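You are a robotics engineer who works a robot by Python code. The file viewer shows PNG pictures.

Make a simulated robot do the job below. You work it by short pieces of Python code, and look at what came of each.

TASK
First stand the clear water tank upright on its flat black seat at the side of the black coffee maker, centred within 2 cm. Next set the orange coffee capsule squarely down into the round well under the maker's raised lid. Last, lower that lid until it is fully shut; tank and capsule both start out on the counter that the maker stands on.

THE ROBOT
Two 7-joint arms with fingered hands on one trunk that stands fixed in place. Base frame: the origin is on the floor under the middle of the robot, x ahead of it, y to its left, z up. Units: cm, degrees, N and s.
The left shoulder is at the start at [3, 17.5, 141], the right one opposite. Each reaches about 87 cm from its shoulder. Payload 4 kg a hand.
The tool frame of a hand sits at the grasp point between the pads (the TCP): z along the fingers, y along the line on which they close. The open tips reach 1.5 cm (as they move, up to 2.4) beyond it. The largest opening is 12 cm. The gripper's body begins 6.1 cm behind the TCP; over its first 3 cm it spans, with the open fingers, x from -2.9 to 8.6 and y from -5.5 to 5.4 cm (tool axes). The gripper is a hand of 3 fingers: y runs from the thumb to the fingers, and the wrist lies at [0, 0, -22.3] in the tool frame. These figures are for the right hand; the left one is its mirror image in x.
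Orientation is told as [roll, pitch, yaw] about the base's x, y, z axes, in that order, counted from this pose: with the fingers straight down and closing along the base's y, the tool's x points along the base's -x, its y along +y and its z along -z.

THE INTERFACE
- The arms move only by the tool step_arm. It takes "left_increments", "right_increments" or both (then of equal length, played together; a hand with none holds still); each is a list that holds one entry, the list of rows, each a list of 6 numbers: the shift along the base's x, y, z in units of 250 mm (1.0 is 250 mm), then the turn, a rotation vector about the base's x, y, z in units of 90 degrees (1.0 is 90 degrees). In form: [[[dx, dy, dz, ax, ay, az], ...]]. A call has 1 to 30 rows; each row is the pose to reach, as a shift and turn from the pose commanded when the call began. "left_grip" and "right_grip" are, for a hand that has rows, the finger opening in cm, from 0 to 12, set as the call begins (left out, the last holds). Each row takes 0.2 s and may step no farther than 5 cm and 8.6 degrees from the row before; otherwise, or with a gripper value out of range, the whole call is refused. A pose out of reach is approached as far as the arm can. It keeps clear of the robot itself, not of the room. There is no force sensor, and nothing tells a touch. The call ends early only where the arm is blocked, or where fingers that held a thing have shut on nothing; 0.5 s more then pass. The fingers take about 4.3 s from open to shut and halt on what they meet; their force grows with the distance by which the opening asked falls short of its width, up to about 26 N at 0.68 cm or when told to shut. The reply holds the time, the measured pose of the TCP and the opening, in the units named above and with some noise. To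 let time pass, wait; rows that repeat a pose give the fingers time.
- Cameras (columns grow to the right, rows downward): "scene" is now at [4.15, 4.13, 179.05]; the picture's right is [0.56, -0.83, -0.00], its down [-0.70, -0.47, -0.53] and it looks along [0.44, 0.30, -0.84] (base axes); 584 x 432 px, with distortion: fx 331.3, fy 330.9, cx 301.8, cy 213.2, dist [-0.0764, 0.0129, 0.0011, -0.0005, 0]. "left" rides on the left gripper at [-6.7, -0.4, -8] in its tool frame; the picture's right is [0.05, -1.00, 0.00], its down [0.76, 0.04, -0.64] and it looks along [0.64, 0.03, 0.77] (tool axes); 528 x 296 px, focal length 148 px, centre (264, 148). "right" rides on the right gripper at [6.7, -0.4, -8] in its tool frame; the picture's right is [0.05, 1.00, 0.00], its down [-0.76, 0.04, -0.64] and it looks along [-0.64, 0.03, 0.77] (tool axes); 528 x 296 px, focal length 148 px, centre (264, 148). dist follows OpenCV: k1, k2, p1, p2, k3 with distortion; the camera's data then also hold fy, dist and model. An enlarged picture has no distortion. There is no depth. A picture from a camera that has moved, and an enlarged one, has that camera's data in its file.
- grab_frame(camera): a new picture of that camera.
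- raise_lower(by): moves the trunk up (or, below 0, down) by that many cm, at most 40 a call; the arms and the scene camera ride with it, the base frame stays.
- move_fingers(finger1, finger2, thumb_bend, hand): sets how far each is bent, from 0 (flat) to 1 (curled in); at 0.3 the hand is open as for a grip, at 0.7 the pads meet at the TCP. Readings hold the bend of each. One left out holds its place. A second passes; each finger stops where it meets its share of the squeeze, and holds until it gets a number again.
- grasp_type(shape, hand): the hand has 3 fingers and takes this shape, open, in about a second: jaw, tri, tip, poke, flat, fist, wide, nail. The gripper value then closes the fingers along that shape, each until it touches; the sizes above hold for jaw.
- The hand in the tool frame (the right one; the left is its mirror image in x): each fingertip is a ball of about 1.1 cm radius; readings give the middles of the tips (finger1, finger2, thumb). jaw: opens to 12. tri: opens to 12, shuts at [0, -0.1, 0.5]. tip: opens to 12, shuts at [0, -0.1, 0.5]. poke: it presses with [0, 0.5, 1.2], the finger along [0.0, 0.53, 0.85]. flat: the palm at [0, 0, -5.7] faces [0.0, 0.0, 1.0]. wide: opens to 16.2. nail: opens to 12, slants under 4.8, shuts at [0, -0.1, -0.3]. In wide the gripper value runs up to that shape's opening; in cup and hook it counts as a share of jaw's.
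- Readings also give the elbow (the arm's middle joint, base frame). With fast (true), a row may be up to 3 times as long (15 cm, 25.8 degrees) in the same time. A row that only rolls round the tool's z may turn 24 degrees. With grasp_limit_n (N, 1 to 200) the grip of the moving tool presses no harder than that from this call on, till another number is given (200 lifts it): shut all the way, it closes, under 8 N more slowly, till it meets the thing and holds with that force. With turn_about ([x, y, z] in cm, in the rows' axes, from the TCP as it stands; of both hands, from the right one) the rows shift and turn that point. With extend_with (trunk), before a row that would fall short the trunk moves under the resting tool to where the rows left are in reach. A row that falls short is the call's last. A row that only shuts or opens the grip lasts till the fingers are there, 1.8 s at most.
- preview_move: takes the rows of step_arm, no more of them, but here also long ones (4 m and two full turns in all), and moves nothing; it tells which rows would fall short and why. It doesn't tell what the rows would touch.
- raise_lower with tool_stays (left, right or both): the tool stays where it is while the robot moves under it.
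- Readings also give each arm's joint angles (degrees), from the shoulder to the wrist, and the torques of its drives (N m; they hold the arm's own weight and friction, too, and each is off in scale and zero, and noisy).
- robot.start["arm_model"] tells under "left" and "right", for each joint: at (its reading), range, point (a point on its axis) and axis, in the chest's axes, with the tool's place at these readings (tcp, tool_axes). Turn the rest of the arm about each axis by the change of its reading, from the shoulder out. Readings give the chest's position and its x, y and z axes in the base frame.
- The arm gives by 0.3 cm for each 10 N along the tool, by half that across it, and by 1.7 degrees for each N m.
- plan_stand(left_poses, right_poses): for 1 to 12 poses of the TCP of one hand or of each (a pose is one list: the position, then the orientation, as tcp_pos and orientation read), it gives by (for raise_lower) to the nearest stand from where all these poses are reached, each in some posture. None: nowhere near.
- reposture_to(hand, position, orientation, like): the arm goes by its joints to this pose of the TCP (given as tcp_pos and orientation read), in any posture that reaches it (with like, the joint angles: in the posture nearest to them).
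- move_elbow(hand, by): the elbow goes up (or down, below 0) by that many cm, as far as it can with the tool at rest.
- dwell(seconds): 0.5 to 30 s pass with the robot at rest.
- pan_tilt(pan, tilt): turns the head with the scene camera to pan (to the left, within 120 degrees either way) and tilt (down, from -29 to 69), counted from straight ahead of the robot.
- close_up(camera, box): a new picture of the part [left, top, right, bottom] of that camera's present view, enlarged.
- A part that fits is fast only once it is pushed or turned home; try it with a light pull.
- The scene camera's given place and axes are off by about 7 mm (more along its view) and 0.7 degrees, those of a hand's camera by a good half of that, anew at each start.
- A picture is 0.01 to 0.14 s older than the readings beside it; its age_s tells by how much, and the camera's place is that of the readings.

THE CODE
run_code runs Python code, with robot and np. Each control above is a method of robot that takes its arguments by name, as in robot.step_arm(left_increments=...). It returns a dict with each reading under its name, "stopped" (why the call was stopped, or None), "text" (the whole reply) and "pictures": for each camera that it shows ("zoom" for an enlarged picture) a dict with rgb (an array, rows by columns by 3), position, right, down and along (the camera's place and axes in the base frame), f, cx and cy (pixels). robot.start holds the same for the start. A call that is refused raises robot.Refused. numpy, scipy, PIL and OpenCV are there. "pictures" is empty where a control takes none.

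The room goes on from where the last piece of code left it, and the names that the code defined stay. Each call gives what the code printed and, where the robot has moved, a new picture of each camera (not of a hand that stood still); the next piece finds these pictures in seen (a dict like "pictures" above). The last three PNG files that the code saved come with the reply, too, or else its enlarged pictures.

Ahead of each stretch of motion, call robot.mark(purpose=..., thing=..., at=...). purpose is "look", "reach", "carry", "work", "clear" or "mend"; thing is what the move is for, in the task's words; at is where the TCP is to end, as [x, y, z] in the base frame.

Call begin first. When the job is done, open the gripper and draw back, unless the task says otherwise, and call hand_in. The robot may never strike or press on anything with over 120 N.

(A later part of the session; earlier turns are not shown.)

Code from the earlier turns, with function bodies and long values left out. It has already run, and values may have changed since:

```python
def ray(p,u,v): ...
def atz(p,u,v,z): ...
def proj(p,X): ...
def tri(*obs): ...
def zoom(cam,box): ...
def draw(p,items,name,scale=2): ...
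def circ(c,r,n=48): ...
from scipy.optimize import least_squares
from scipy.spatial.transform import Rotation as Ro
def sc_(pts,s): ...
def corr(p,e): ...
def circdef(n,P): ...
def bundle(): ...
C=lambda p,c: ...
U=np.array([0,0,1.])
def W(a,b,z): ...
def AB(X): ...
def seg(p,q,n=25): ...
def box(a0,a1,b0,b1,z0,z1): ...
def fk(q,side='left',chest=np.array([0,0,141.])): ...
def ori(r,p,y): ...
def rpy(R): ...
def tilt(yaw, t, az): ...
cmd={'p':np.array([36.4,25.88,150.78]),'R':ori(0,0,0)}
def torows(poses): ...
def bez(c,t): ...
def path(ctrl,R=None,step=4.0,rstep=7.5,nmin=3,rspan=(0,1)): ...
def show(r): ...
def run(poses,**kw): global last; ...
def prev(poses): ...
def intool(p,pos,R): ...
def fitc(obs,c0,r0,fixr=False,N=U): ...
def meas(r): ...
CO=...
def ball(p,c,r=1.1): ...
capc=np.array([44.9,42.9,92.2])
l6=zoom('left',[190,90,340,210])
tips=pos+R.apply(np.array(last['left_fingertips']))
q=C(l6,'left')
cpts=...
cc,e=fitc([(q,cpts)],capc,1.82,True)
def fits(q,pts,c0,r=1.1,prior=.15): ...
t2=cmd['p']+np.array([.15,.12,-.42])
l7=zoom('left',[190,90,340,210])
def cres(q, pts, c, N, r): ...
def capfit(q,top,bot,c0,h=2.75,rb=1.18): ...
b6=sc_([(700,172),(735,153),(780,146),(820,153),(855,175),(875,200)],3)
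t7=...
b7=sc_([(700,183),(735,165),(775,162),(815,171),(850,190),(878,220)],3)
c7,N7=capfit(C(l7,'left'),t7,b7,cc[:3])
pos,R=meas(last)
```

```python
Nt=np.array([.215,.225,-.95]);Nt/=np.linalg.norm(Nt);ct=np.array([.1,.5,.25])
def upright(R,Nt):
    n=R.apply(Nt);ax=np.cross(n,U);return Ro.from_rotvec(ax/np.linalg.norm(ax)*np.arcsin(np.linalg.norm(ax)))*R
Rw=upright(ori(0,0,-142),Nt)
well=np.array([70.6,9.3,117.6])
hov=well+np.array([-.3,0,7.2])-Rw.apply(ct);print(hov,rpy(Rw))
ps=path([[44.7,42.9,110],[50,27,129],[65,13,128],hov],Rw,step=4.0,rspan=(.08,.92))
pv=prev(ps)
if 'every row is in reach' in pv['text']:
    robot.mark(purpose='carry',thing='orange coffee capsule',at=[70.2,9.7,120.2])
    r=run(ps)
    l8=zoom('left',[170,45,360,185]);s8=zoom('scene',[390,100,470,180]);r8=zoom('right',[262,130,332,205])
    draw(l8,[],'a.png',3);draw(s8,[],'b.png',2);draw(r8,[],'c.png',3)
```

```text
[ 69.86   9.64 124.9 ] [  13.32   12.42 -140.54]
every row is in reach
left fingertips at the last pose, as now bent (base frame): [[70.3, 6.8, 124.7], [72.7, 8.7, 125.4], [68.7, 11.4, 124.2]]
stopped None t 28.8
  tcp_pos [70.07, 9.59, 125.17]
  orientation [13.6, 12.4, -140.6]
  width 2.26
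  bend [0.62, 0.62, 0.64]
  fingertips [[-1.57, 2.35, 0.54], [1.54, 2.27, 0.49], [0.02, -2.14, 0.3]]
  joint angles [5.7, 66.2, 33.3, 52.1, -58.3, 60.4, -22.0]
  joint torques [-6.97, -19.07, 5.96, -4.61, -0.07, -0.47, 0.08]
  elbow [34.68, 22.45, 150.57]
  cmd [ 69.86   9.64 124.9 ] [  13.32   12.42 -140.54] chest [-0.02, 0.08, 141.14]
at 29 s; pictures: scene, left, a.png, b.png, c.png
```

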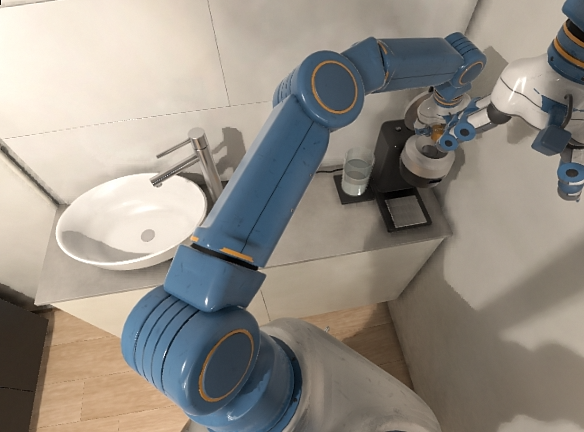

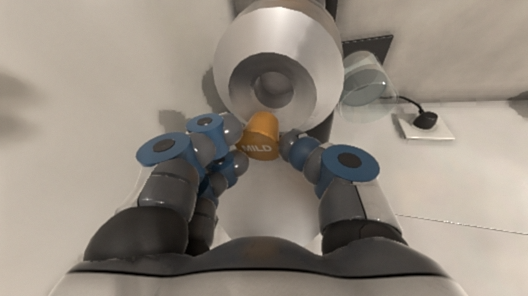

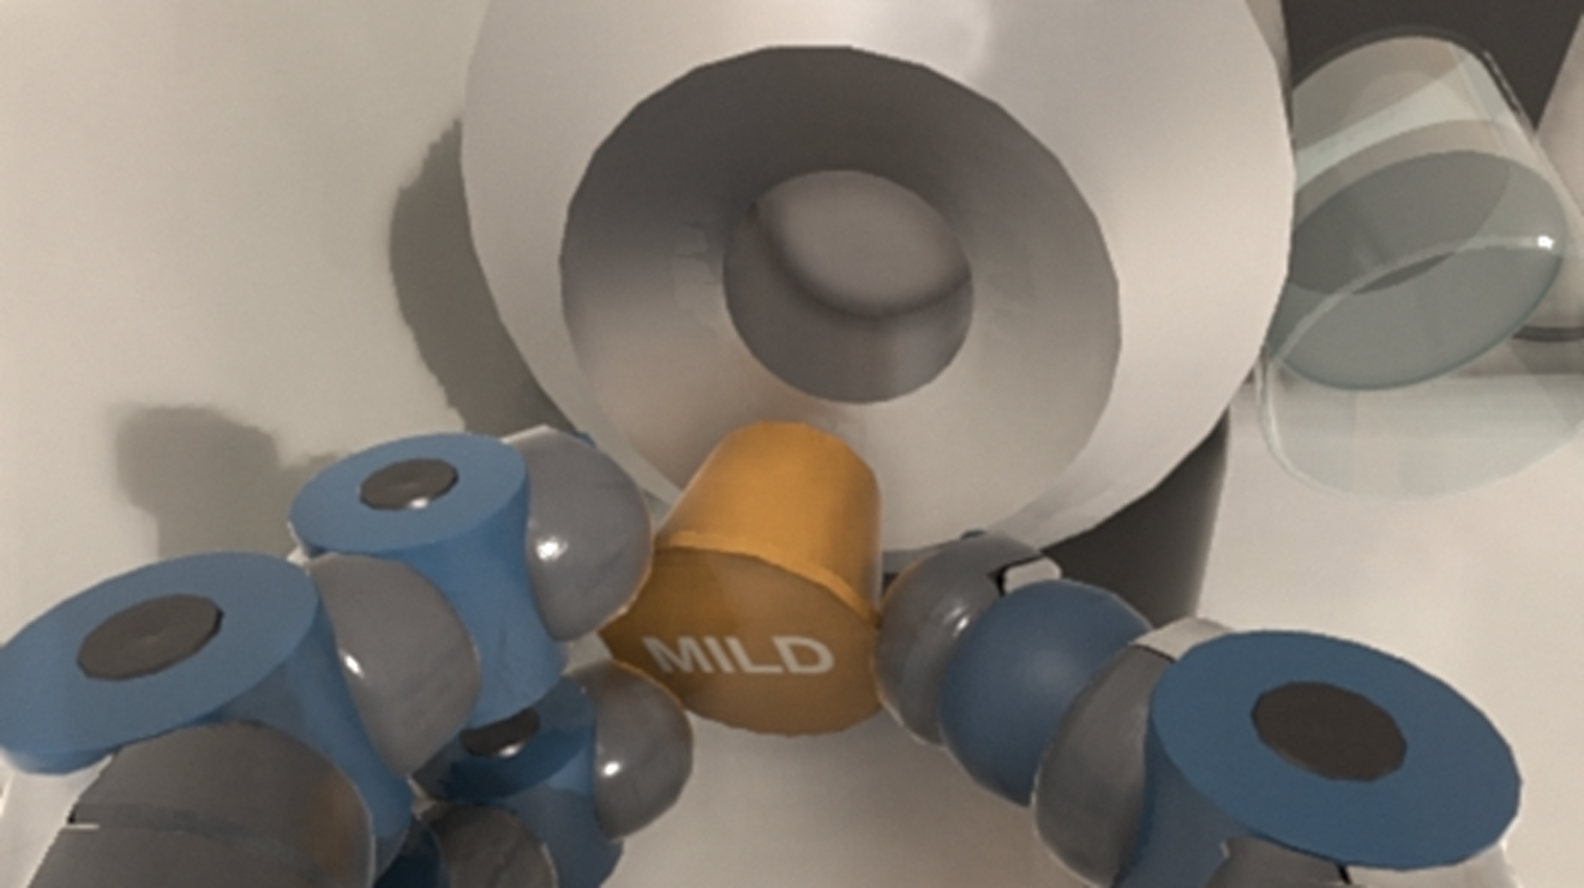

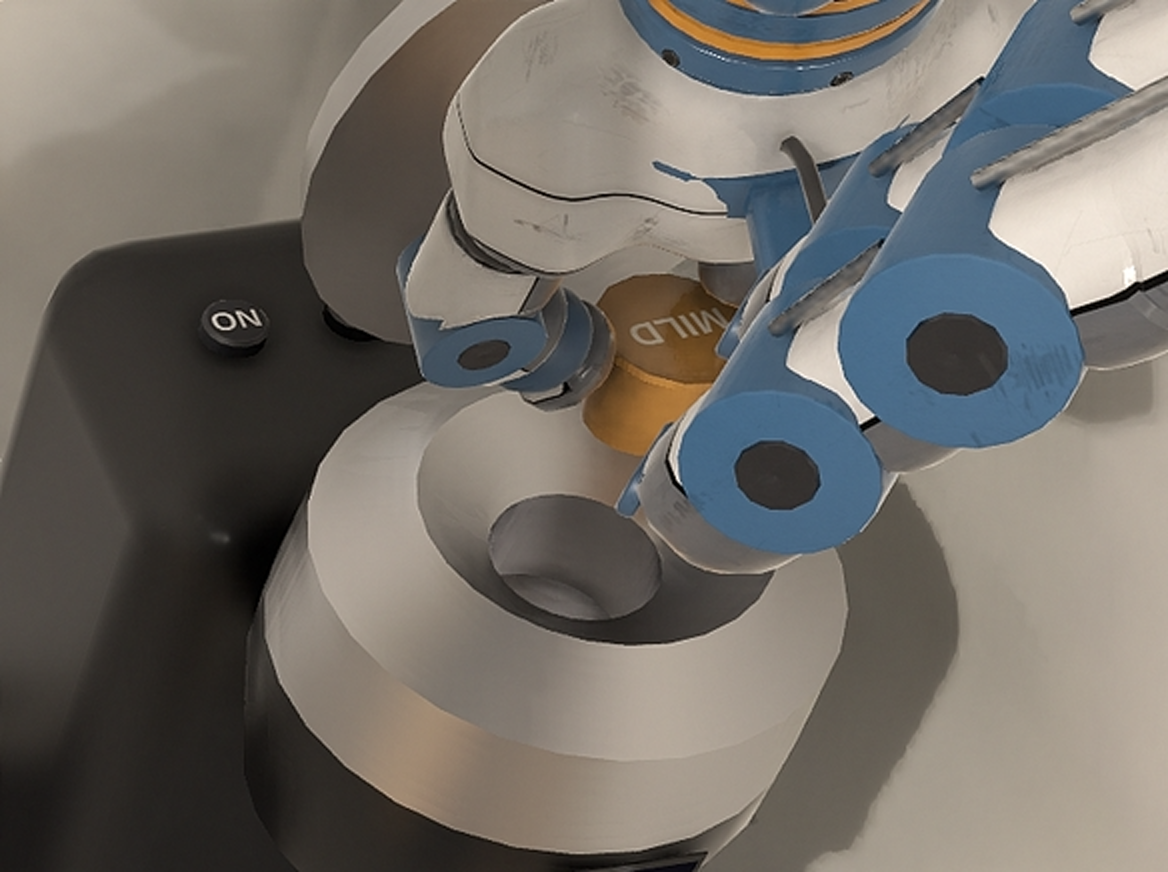

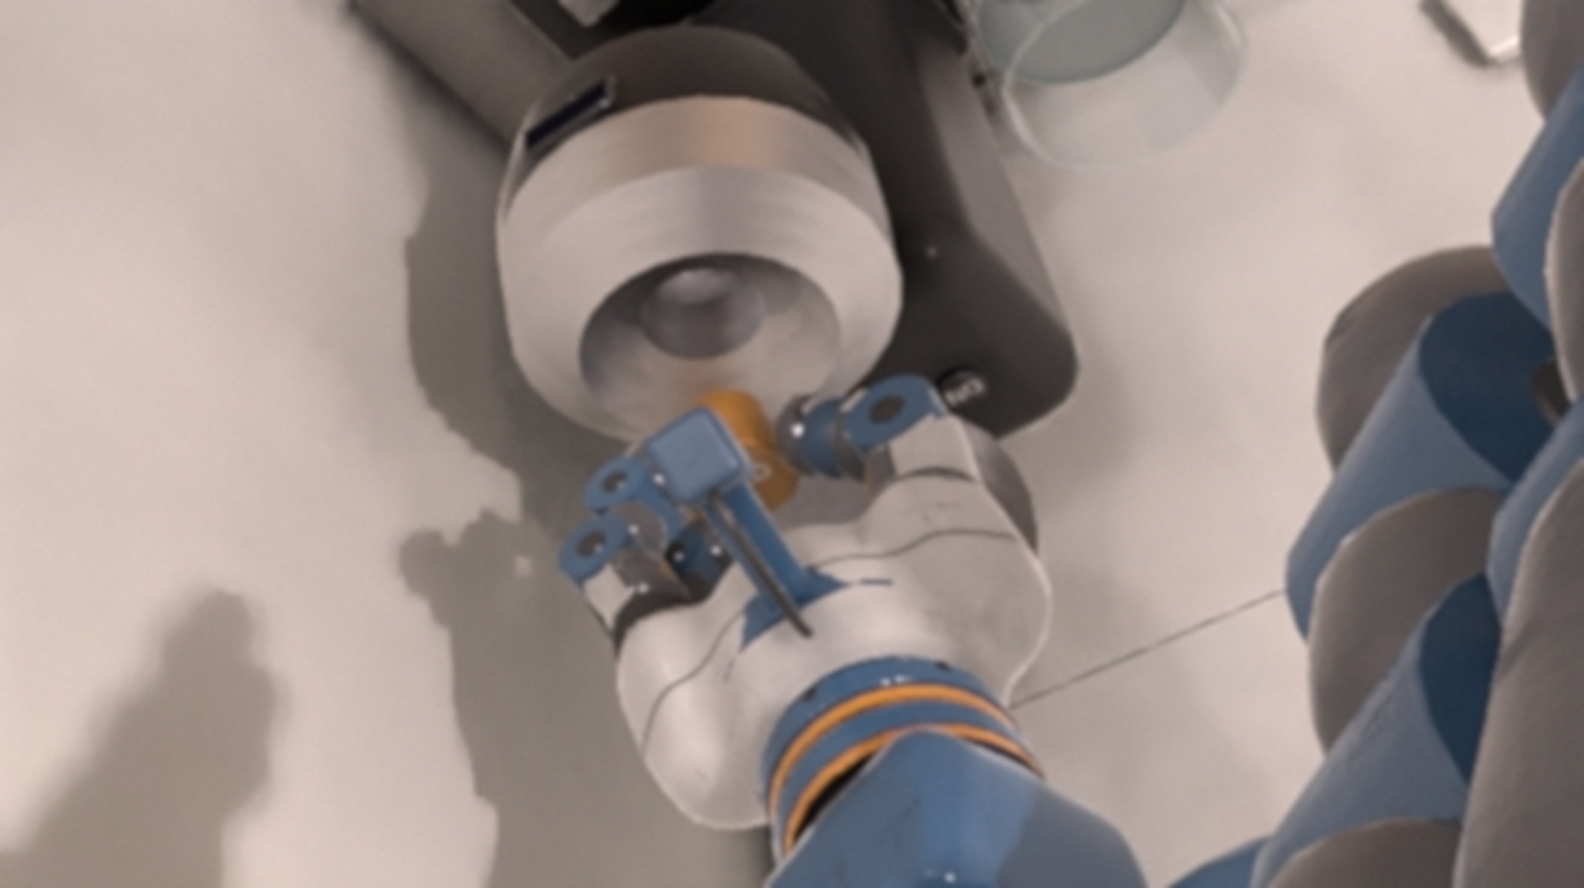

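```python
f8=sc_([(559,270),(569,208),(597,150),(642,101),(702,65),(775,46),(850,46),(925,66),(1000,103),(1058,157),(1100,222),(1119,295),(1118,365),(1098,432),(1060,480),(600,410),(570,340)],3)
h8=sc_([(723,270),(735,225),(770,188),(835,169),(900,185),(950,225),(973,290),(962,345),(925,385),(860,403),(790,385),(742,340)],3)
o8=sc_([(487,3),(465,85),(461,150),(472,250),(510,355),(1247,3),(1280,80),(1295,190),(1285,290),(1255,370),(1190,455),(1110,515)],3)
CO+=[('left',l8,'funnel',f8),('left',l8,'hole',h8),('left',l8,'outer',o8)]
E,P,X=bundle()
q=C(l8,'left')
print('funnel',fitc([(q,f8)],[70.5,9.3,119],4.16,True),'hole',fitc([(q,h8)],[70.5,9.3,117.6],2.05,True))
print('floor',[(z,[np.linalg.norm(atz(q,u,v,z)[:2]-[P['wx'],P['wy']]).round(2) for u,v in sc_([(765,240),(800,288),(870,317),(940,298)],3)]) for z in (114.5,115,115.5)])
t8=sc_([(600,631),(618,660),(695,715),(740,730),(790,736),(840,731),(876,712),(870,627),(825,585),(770,558),(705,546),(655,550)],3)
b8=sc_([(722,437),(748,423),(780,420),(812,427),(842,443),(868,468)],3)
c8,N8=capfit(q,t8,b8,[70.3,9.3,125])
cs,Ns=capfit(C(s8,'scene'),sc_([(598,300),(612,283),(640,274),(675,275),(700,285),(620,355),(650,374),(690,383)],2),sc_([(583,412),(592,434),(612,449),(636,455)],2),c8)
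pos,R=meas(last);print('in tool',R.inv().apply(c8-pos),R.inv().apply(N8))
def cN(c,N,r):
    e1=np.cross(N,[1,0,0.2]);e1/=np.linalg.norm(e1);e2=np.cross(N,e1);t=np.linspace(0,2*np.pi,40)[:,None];return c+r*(e1*np.cos(t)+e2*np.sin(t))
it=[(cN(c8,N8,1.81),(255,0,0)),(cN(c8-2.75*N8,N8,1.18),(0,255,0)),(circ([P['wx'],P['wy'],P['hz']],P['hr']),(0,0,255))]
draw(C(s8,'scene'),it,'a.png',2);draw(q,it,'b.png',3)
```

```text
cost 28.783285421602628 378
{'scene': array([-0.1 ,  0.18, -0.44,  0.18, -0.03, -0.42]), 'right': array([-0.43, -0.38, -0.1 , -0.13,  0.3 ,  0.12]), 'left': array([ 0.04, -0.33,  0.02,  0.13, -0.12, -0.05])}
{'wx': '70.51±0.14', 'wy': '9.18±0.07', 'fz': '119.47±0.20', 'fr': '4.16±0.03', 'hz': '117.91±0.21', 'hr': '2.03±0.03', 'oz': '117.95±0.21', 'orad': '6.34±0.04', 'bz': '114.80±0.33', 'br': '6.58±0.18', 'tx': '39.99±0.07', 'ty': '32.28±0.07', 'tz': '104.05±0.23', 'tr': '4.51±0.03', 'waz': '98.60±0.25', 'war': '4.13±0.03', 'cx': '44.91±0.08', 'cy': '42.92±0.14', 'cz': '92.28±0.28', 'cr': '1.82±0.03', 'lx': '75.27±0.39', 'ly': '13.86±0.12', 'lz': '124.77±0.34', 'lr': '6.25±0.07', 'lang': '91.16±0.75', 'yaw': '44.77±0.20', 'zc': '89.93±0.32', 'af': '44.99±0.12'}
{'s1': array([61.89, 26.78, 89.35]), 's2': array([69.76, 34.86, 90.19]), 'cc': array([71.64, -8.08, 89.74]), 't1': array([62.1 ,  7.91, 92.12]), 't3': array([69.42, 15.23, 91.89]), 'on': array([ 76.75,  20.19, 114.72]), 'tabL': array([ 74.67,  15.62, 132.9 ]), 'tabR': array([ 76.56,  12.98, 133.27]), 's4': array([69.16, 18.63, 90.54])}
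funnel (array([ 70.47,   9.18, 119.5 ,   4.16]), np.float64(0.018)) hole (array([ 70.62,   9.21, 117.74,   2.05]), np.float64(0.008))
floor [(114.5, [np.float64(2.46), np.float64(2.56), np.float64(2.55), np.float64(2.35)]), (115, [np.float64(2.22), np.float64(2.24), np.float64(2.22), np.float64(2.11)]), (115.5, [np.float64(2.0), np.float64(1.93), np.float64(1.89), np.float64(1.9)])]
top [ 70.7    9.36 124.89] lean deg [ 1.44 -0.14] rms 0.45
top [ 71.39   9.45 124.35] lean deg [2.52 0.74] rms 0.63
in tool [0.27 0.48 0.47] [ 0.23  0.25 -0.94]
at 29 s; pictures: a.png, b.png
```

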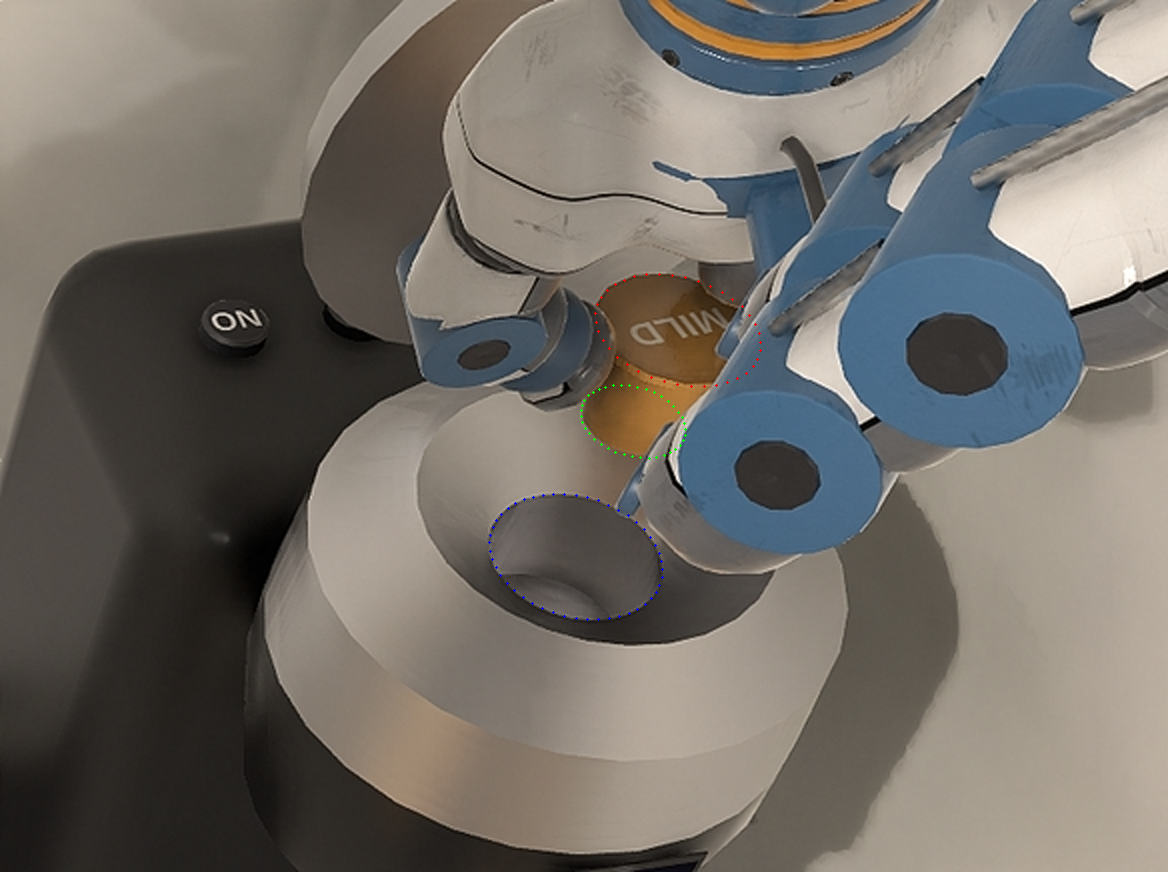

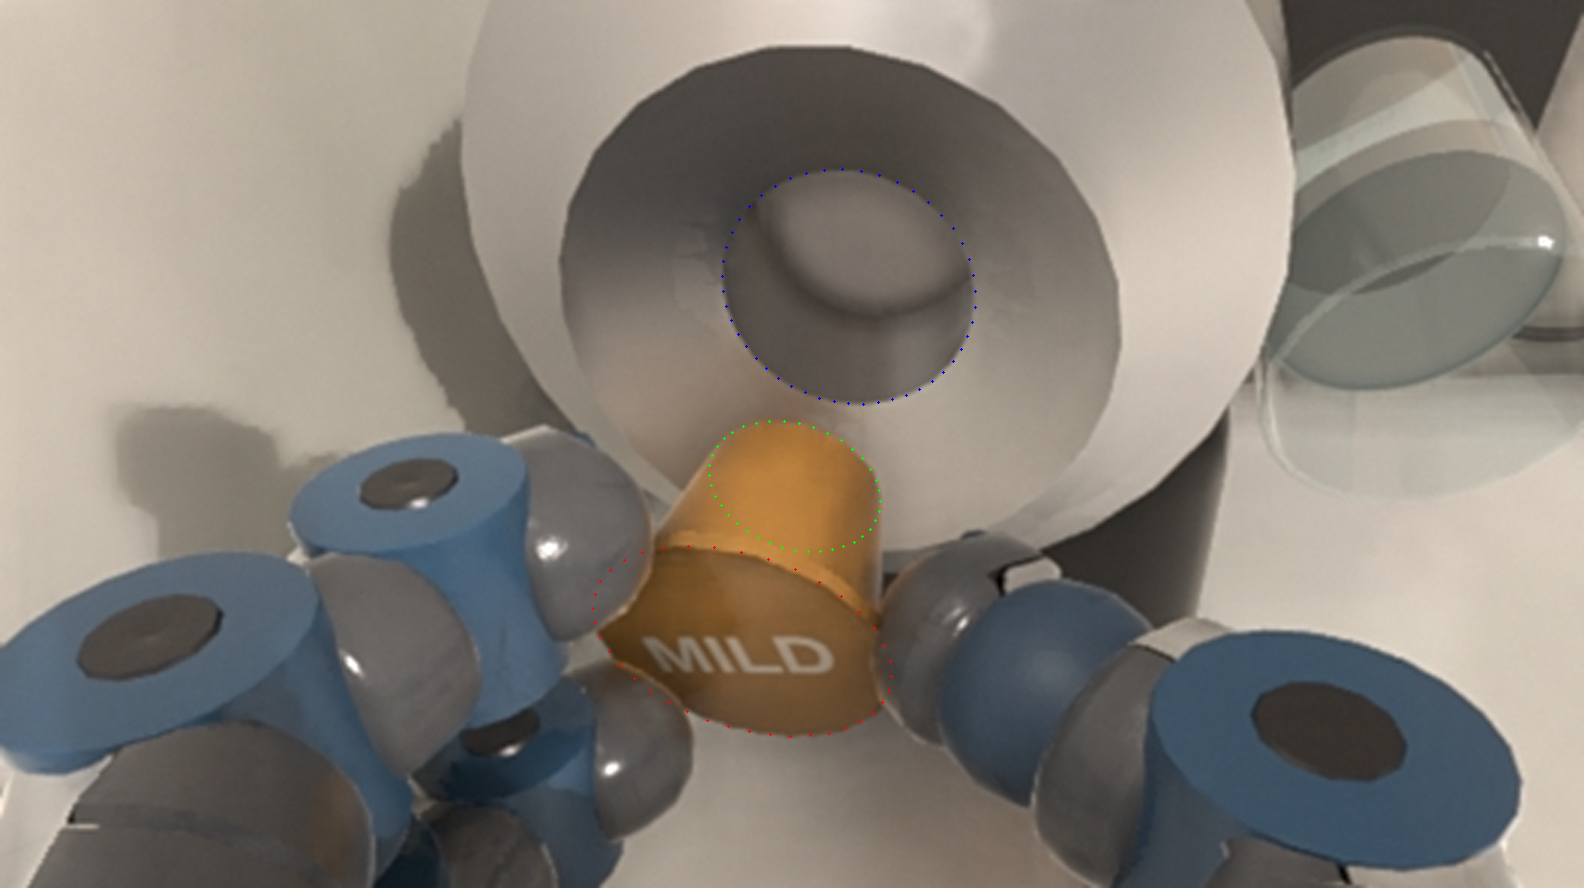

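```python
ct=np.array([.2,.5,.4])
dR=Ro.from_rotvec([0,-np.radians(1.6),0]);Rw2=dR*cmd['R']
goal=np.array([70.54,9.2,120.25])
tgt=cmd['p']+cmd['R'].apply(ct)+(goal-c8)-Rw2.apply(ct)
robot.mark(purpose='carry',thing='orange coffee capsule',at=[round(float(v),1) for v in tgt])
r=run(path([[tgt[0],tgt[1],123],tgt],Rw2,step=1.1))
l9=zoom('left',[170,70,360,210]);s9=zoom('scene',[405,120,460,170])
draw(l9,[],'a.png',3);draw(s9,[],'b.png',2)
```

```text
stopped None t 30.3
  tcp_pos [69.83, 9.59, 120.35]
  orientation [14.2, 13.7, -140.3]
  width 2.22
  bend [0.61, 0.62, 0.63]
  fingertips [[-1.49, 2.32, 0.49], [1.55, 2.2, 0.51], [0.02, -2.14, 0.3]]
  joint angles [7.6, 68.5, 32.2, 56.8, -62.7, 54.0, -17.6]
  joint torques [-7.88, -18.25, 6.16, -4.41, 0.01, -0.37, 0.01]
  elbow [34.97, 22.99, 148.78]
  cmd [ 69.69   9.48 120.25] [  14.37   13.65 -140.31] chest [0.04, -0.08, 141.07]
at 30 s; pictures: scene, left, a.png, b.png
```

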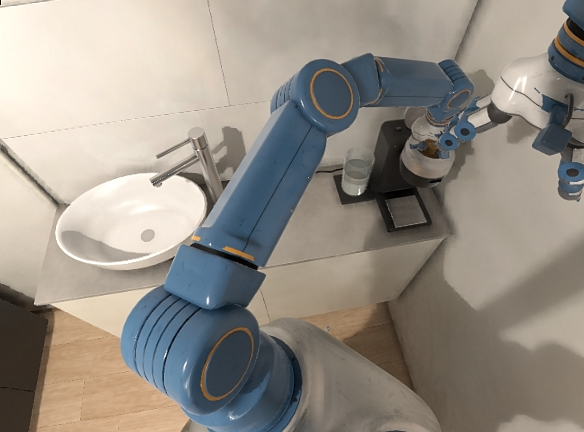

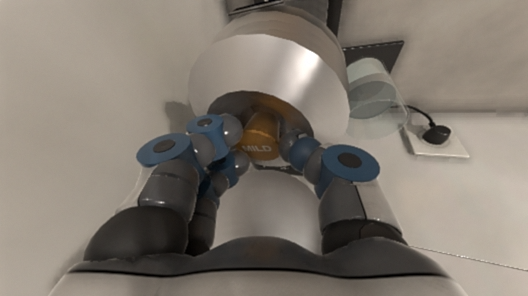

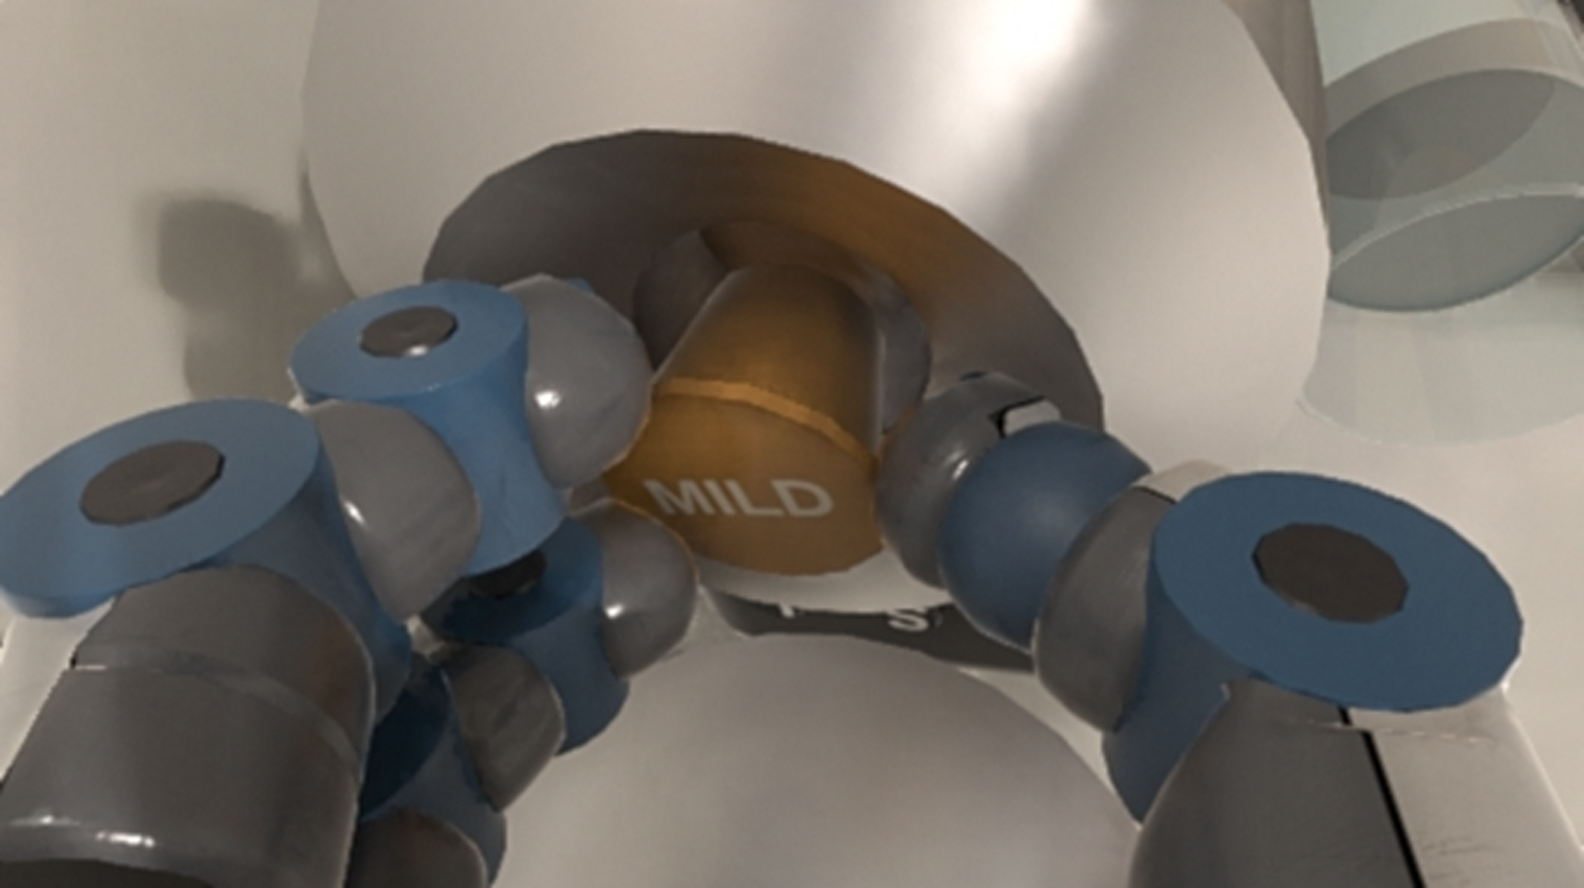

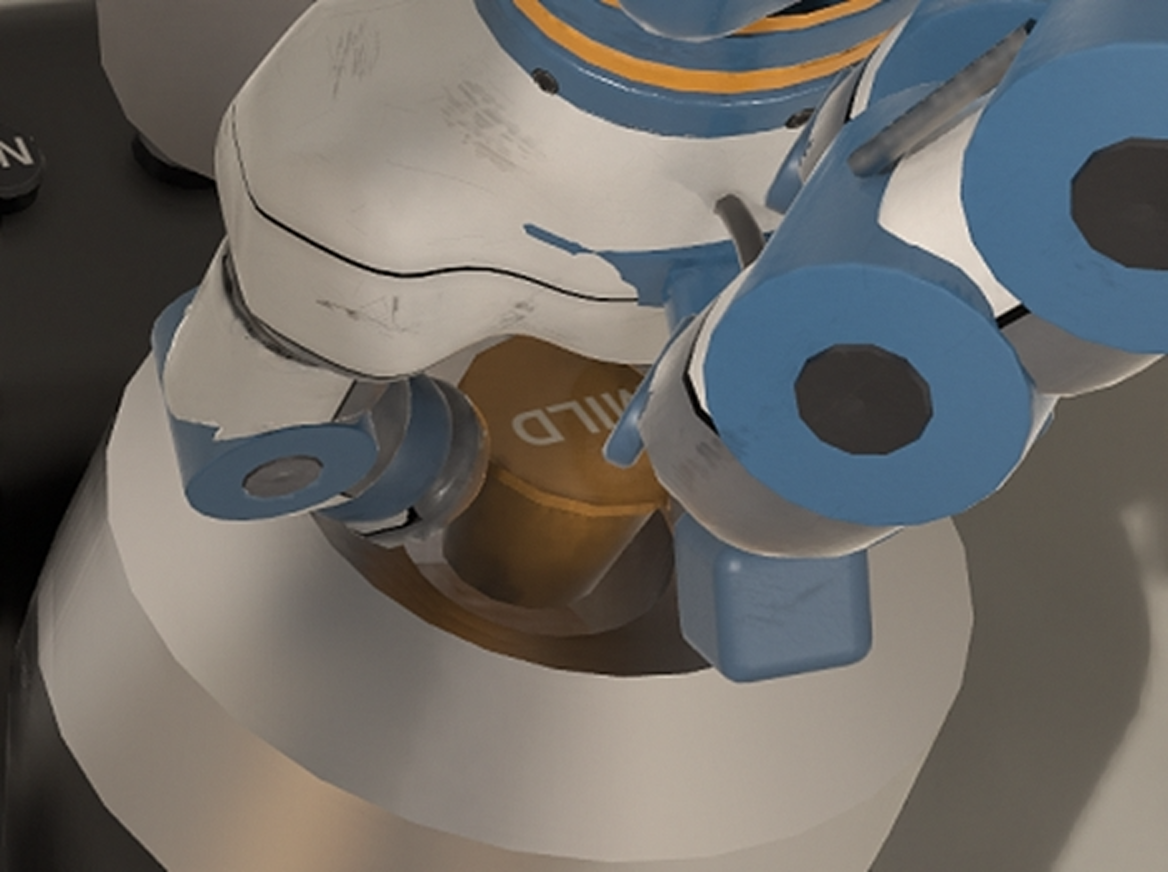

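```python
q=C(l9,'left')
f9=sc_([(423,272),(443,222),(490,176),(555,146),(645,129),(740,135),(845,161),(940,207),(1020,267),(1075,335),(1102,402)],3)
h9=sc_([(634,315),(650,265),(700,228),(760,221),(860,254),(915,310),(931,360),(920,400)],3)
fc,_=fitc([(q,f9)],[70.5,9.3,119],4.16,True);print('funnel',fc,'hole',fitc([(q,h9)],[70.5,9.3,117.6],2.03,True))
t9=sc_([(604,475),(620,498),(697,553),(740,568),(795,575),(845,568),(880,550),(865,464),(825,428),(770,404),(705,391),(660,393)],3)
b9=sc_([(725,277),(752,266),(785,264),(815,271),(845,287),(868,310)],3)
c9,N9=capfit(q,t9,b9,[70.5,9.3,120.3])
pos,R=meas(last);tips=pos+R.apply(np.array(last['left_fingertips']))
for t,pts in zip(tips,[[(600,297),(635,330),(651,380),(640,430),(605,470)],[(650,513),(682,540),(697,580),(685,630),(645,668)],[(925,398),(890,438),(876,490),(888,545),(920,580)]]):
    c=fits(q,sc_(pts,3),t)
    for x in (t,c):
        rr=np.linalg.norm((x-fc[:3])[:2]);h=x[2]-(fc[2]-1.56);print(x,'radial',rr.round(2),'h',h.round(2),'room',(h-(rr-2.03)*.732-1.1*1.24).round(2))
```

```text
funnel [ 70.5    9.19 119.16   4.16] hole (array([ 70.61,   9.25, 117.52,   2.03]), np.float64(0.015))
top [ 70.59   9.36 119.93] lean deg [ 0.94 -0.08] rms 0.46
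[ 70.21   6.83 120.09] radial 2.38 h 2.49 room 0.87
[ 70.29   6.75 120.14] radial 2.45 h 2.54 room 0.87
[ 72.42   8.81 120.76] radial 1.96 h 3.16 room 1.85
[ 72.52   8.77 120.87] radial 2.06 h 3.27 room 1.89
[ 68.72  11.27 119.56] radial 2.74 h 1.96 room 0.08
[ 68.64  11.23 119.73] radial 2.76 h 2.13 room 0.23
at 30 s; pictures: none, as the robot has not moved
```

```python
t2=cmd['p']+np.array([-.02,-.17,-.08])
r=run([(t2,cmd['R'])])
robot.mark(purpose='clear',thing='orange coffee capsule',at=[69.7,9.3,120.5])
r=run([(t2,cmd['R']),(t2+[0,0,.15],cmd['R']),(t2+[0,0,.3],cmd['R'])],left_grip=3.5,grasp_limit_n=200)
l10=zoom('left',[170,70,360,210]);s10=zoom('scene',[405,120,460,170])
draw(l10,[],'a.png',3);draw(s10,[],'b.png',2)
```

```text
stopped None t 31.0
  tcp_pos [69.78, 9.27, 120.29]
  orientation [14.2, 13.7, -140.3]
  width 2.22
  bend [0.61, 0.62, 0.63]
  fingertips [[-1.49, 2.32, 0.49], [1.55, 2.2, 0.51], [0.02, -2.14, 0.3]]
  joint angles [7.4, 68.6, 32.1, 56.6, -62.7, 53.9, -17.5]
  joint torques [-7.72, -18.42, 6.3, -4.16, -0.11, -0.54, 0.1]
  elbow [35.27, 22.74, 148.76]
  cmd [ 69.67   9.31 120.17] [  14.37   13.65 -140.31] chest [0.05, -0.08, 141.08]
stopped None t 32.6
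  tcp_pos [69.8, 9.35, 120.6]
  orientation [14.2, 13.7, -140.3]
  width 3.4
  bend [0.58, 0.58, 0.59]
  fingertips [[-1.49, 2.81, 0.57], [1.64, 2.88, 0.49], [-0.05, -2.92, 0.41]]
  joint angles [7.3, 68.5, 32.2, 56.5, -62.5, 54.2, -17.6]
  joint torques [-7.75, -18.06, 6.07, -4.51, 0.04, -0.37, 0.05]
  elbow [35.22, 22.5, 148.85]
  cmd [ 69.67   9.31 120.47] [  14.37   13.65 -140.31] chest [0.05, -0.08, 141.08]
at 33 s; pictures: scene, left, a.png, b.png
```

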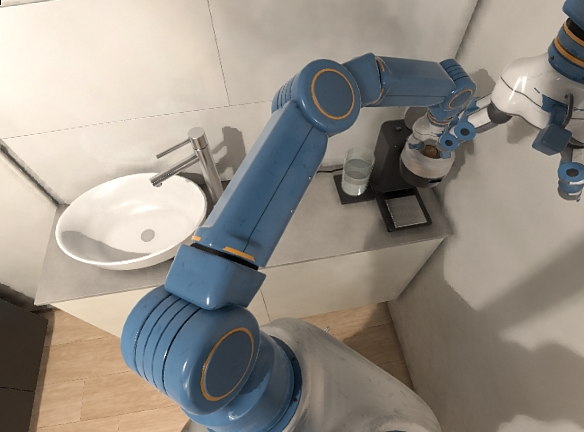

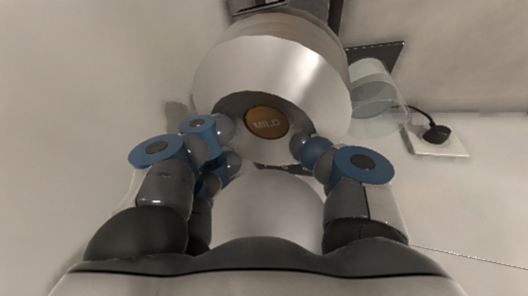

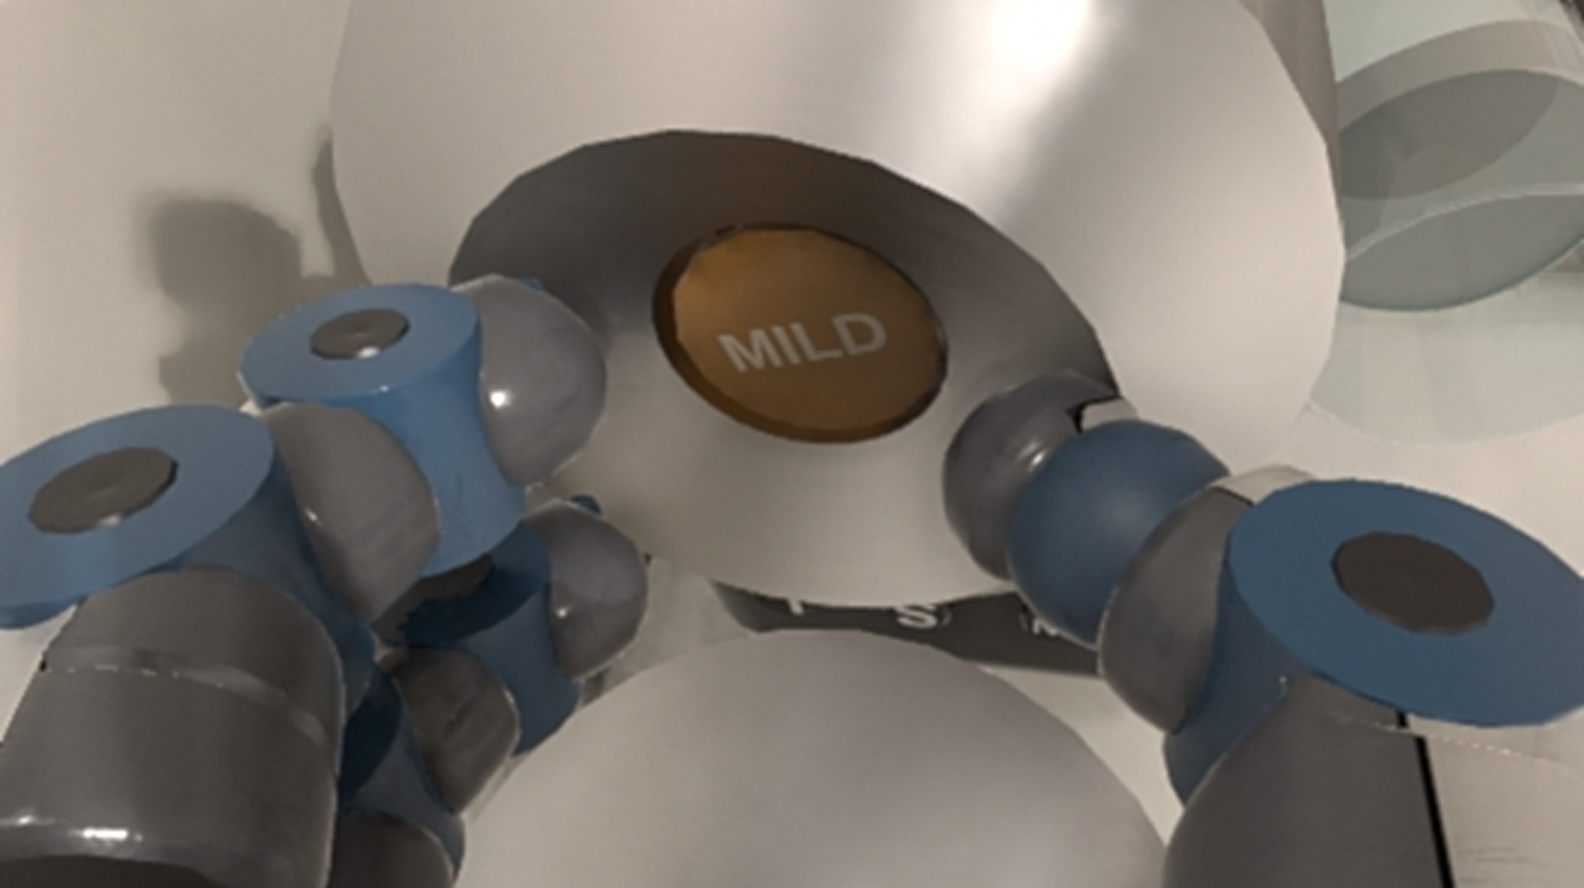

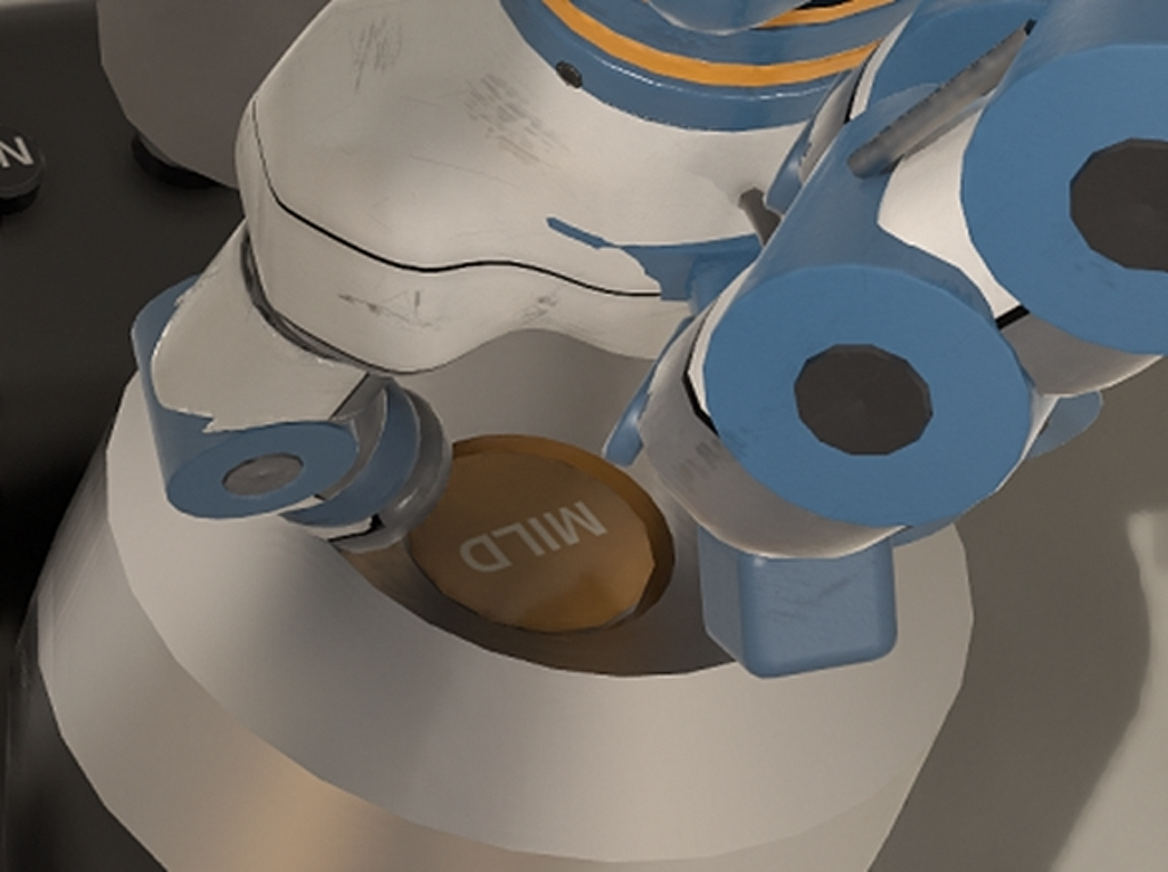

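```python
q=C(l10,'left')
def topfit(q,pts,c0):
    def res(x):
        N=np.array([x[3],x[4],1]);N/=np.linalg.norm(N);return cres(q,pts,x[:3],N,1.81)
    s=least_squares(res,np.r_[c0,0,0]);return s.x[:3],np.degrees(s.x[3:])
print(topfit(q,sc_([(671,300),(690,258),(735,232),(795,228),(865,254),(915,298),(938,350),(920,397),(870,424),(810,427),(742,402),(690,355)],3),[70.5,9.2,117.7]))
ya=np.radians(P['yaw']);A=np.array([np.cos(ya),np.sin(ya),0]);B=np.array([-np.sin(ya),np.cos(ya),0])
aw,bw,_=AB([P['wx'],P['wy'],0]);print(aw,bw,AB([P['lx'],P['ly'],P['lz']]))
def hand(w):
    yt=w/2+1.05;k1=3.7+.27*w;o=[]
    for x in (-1.5,1.5):o+=[(x,yt,.5,1.1),(x,yt+.6,-.9,1.6),(x,k1,-3.3,1.8),(x,4,-6.5,1.8),(x,3.5,-9,2)]
    o+=[(0,-yt-.1,.3,1.1),(0,-yt-.7,-1,1.3),(0,-k1,-3,1.9),(0,-4,-6.5,2.2),(0,-3,-9,2.8),(0,0,-8.7,3),(3.8,.2,-8.3,1.1),(3.8,.2,-10.3,1.1),(-7,-.4,-8.3,2),(0,0,-14,4),(0,0,-18,4.5),(0,0,-22,5)]
    return np.array(o)
def dcyl(rad,ax,R,lo,hi):return np.hypot(np.maximum(rad-R,0),np.maximum(np.maximum(lo-ax,ax-hi),0))
def clear(p,R,w):
    h=hand(w);x=AB(p+R.apply(h[:,:3]));a,b,z=x.T
    lid=dcyl(np.hypot(b-bw,z-124.7),a,6.3,63.1,65.2)
    tab=np.linalg.norm(np.maximum(np.abs(x-[64,bw,132])-[.5,1.7,1.2],0),axis=1)
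    head=np.minimum(dcyl(np.hypot(a-aw,b-bw),z,6.6,106,118),dcyl(np.hypot(a-aw,b-bw),z,4.5,106,119.4))
    return np.array([(d-h[:,3]).min() for d in (lid,tab,head,b+55.7)])
wl=7.0;ft=np.array([0,wl/2+1.05,.5])
Rl=tilt(-55,38,8)
prel=W(66.6,bw,136.6)-Rl.apply(ft);print(prel,AB(prel))
ps=path([cmd['p']+[0,0,6],W(52,bw,131),W(55,bw,137),prel],Rl,step=3.0,rstep=7.5,rspan=(.08,.9))
for i,(p_,R_) in enumerate(ps):print(AB(p_),clear(p_,R_,3.5 if i<3 else wl))
print('hook',clear(prel-[0,0,5.5],Rl,wl),AB(Rl.apply([[-1.5,0,0],[1.5,0,0]])))
Re=tilt(-80,30,-10)
pv=prev(ps+[(prel-[0,0,5.5],Rl),(W(56,bw,129)-Rl.apply(ft),Rl),(W(51,bw,120)-Re.apply(ft),Re)])
```

```text
(array([ 70.3 ,   9.16, 117.75]), array([ 1.95, -1.65]))
56.5246379087296 -43.133585753158776 [ 63.2  -43.17 124.77]
[ 74.48  13.75 134.5 ] [ 62.56 -42.69 134.5 ]
[ 56.02 -42.45 120.66] [ 4.04  4.65 -0.82  7.74]
[ 56.   -42.46 121.23] [ 4.06  4.56 -0.26  7.74]
[ 55.92 -42.47 122.11] [4.15 4.58 0.63 7.73]
[ 55.75 -42.5  123.24] [4.54 4.87 1.2  6.91]
[ 55.49 -42.55 124.53] [4.49 5.37 2.26 6.79]
[ 55.19 -42.62 125.89] [4.27 5.15 3.4  6.72]
[ 54.9  -42.7  127.25] [4.08 4.66 4.57 6.73]
[ 54.69 -42.77 128.63] [4.04 4.34 5.78 6.8 ]
[ 54.61 -42.85 130.02] [4.04 3.98 7.02 6.96]
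[ 54.75 -42.91 131.41] [4.11 3.74 8.27 7.2 ]
[ 55.21 -42.96 132.72] [4.28 3.37 9.47 7.52]
[ 56.05 -42.97 133.83] [ 4.47  3.01 10.51  7.94]
[ 57.21 -42.95 134.59] [ 4.61  2.71 11.24  8.16]
[ 58.54 -42.9  134.96] [ 4.71  2.54 11.62  7.82]
[ 59.85 -42.84 135.03] [ 4.71  2.47 11.71  7.58]
[ 60.99 -42.78 134.9 ] [ 4.56  2.4  11.61  7.51]
[ 61.85 -42.73 134.71] [ 3.97  2.54 11.42  7.55]
[ 62.38 -42.7  134.56] [ 3.42  2.71 11.27  7.58]
[ 62.56 -42.69 134.5 ] [ 3.24  2.77 11.21  7.59]
hook [ 0.12 -0.06  5.71  7.59] [[-0.37 -1.39  0.42]
 [ 0.37  1.39 -0.42]]
every row is in reach
left fingertips at the last pose, as now bent (base frame): [[65.3, 3.5, 119.5], [64.9, 6.5, 119.0], [60.2, 3.9, 116.7]]
at 33 s; pictures: scene
```

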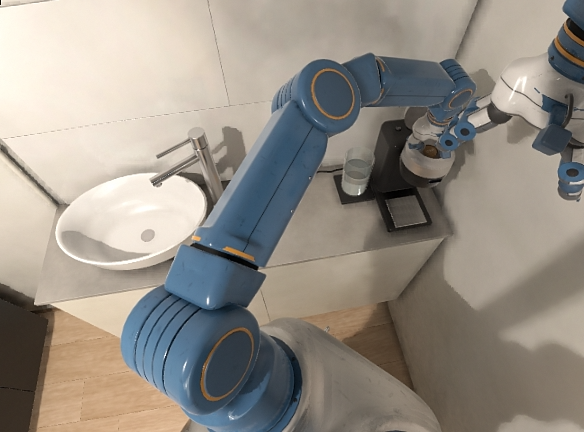

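```python
robot.mark(purpose='clear',thing='orange coffee capsule',at=[69.4,9.1,123.3])
r=run(path([W(55.7,-42.5,123.3)],step=1.5))
ps=path([cmd['p']+[-.3,-.3,4],W(52,bw,132),W(55,bw,137),prel],Rl,step=3.0,rstep=8,rspan=(0,.92))
print(np.min([clear(p_,R_,wl) for p_,R_ in ps],0))
robot.mark(purpose='reach',thing="coffee maker's raised lid",at=[74.5,13.8,129.2])
r=run(ps,left_grip=wl)
l11=zoom('left',[130,0,400,200]);s11=zoom('scene',[375,55,475,175]);r11=zoom('right',[255,130,345,225])
draw(l11,[],'a.png',3);draw(s11,[],'b.png',2);draw(r11,[],'c.png',2)
```

```text
stopped None t 33.7
  tcp_pos [69.5, 8.95, 123.38]
  orientation [14.2, 13.7, -140.3]
  width 3.4
  bend [0.58, 0.58, 0.59]
  fingertips [[-1.49, 2.81, 0.57], [1.64, 2.88, 0.49], [-0.05, -2.92, 0.41]]
  joint angles [6.4, 65.7, 32.7, 57.3, -61.1, 56.4, -17.7]
  joint torques [-7.47, -17.68, 6.04, -4.75, -0.02, -0.42, 0.06]
  elbow [34.56, 22.71, 150.8]
  cmd [ 69.48   9.05 123.3 ] [  14.37   13.65 -140.31] chest [0.05, -0.08, 141.07]
[3.24 2.46 1.64 6.7 ]
stopped None t 37.2
  tcp_pos [74.63, 13.77, 134.68]
  orientation [34.8, -16.2, -60.1]
  width 7.01
  bend [0.47, 0.47, 0.47]
  fingertips [[-1.5, 4.46, 0.48], [1.54, 4.54, 0.53], [0.03, -4.72, 0.43]]
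  joint angles [-1.2, 54.5, 16.4, 58.6, -60.5, 44.6, 71.3]
  joint torques [-6.94, -17.78, 4.71, -6.2, -0.23, -0.67, 0.05]
  elbow [32.07, 21.72, 157.38]
  cmd [ 74.48  13.75 134.5 ] [ 34.84 -16.23 -60.12] chest [-0.02, 0.02, 141.04]
at 37 s; pictures: scene, left, a.png, b.png, c.png
```

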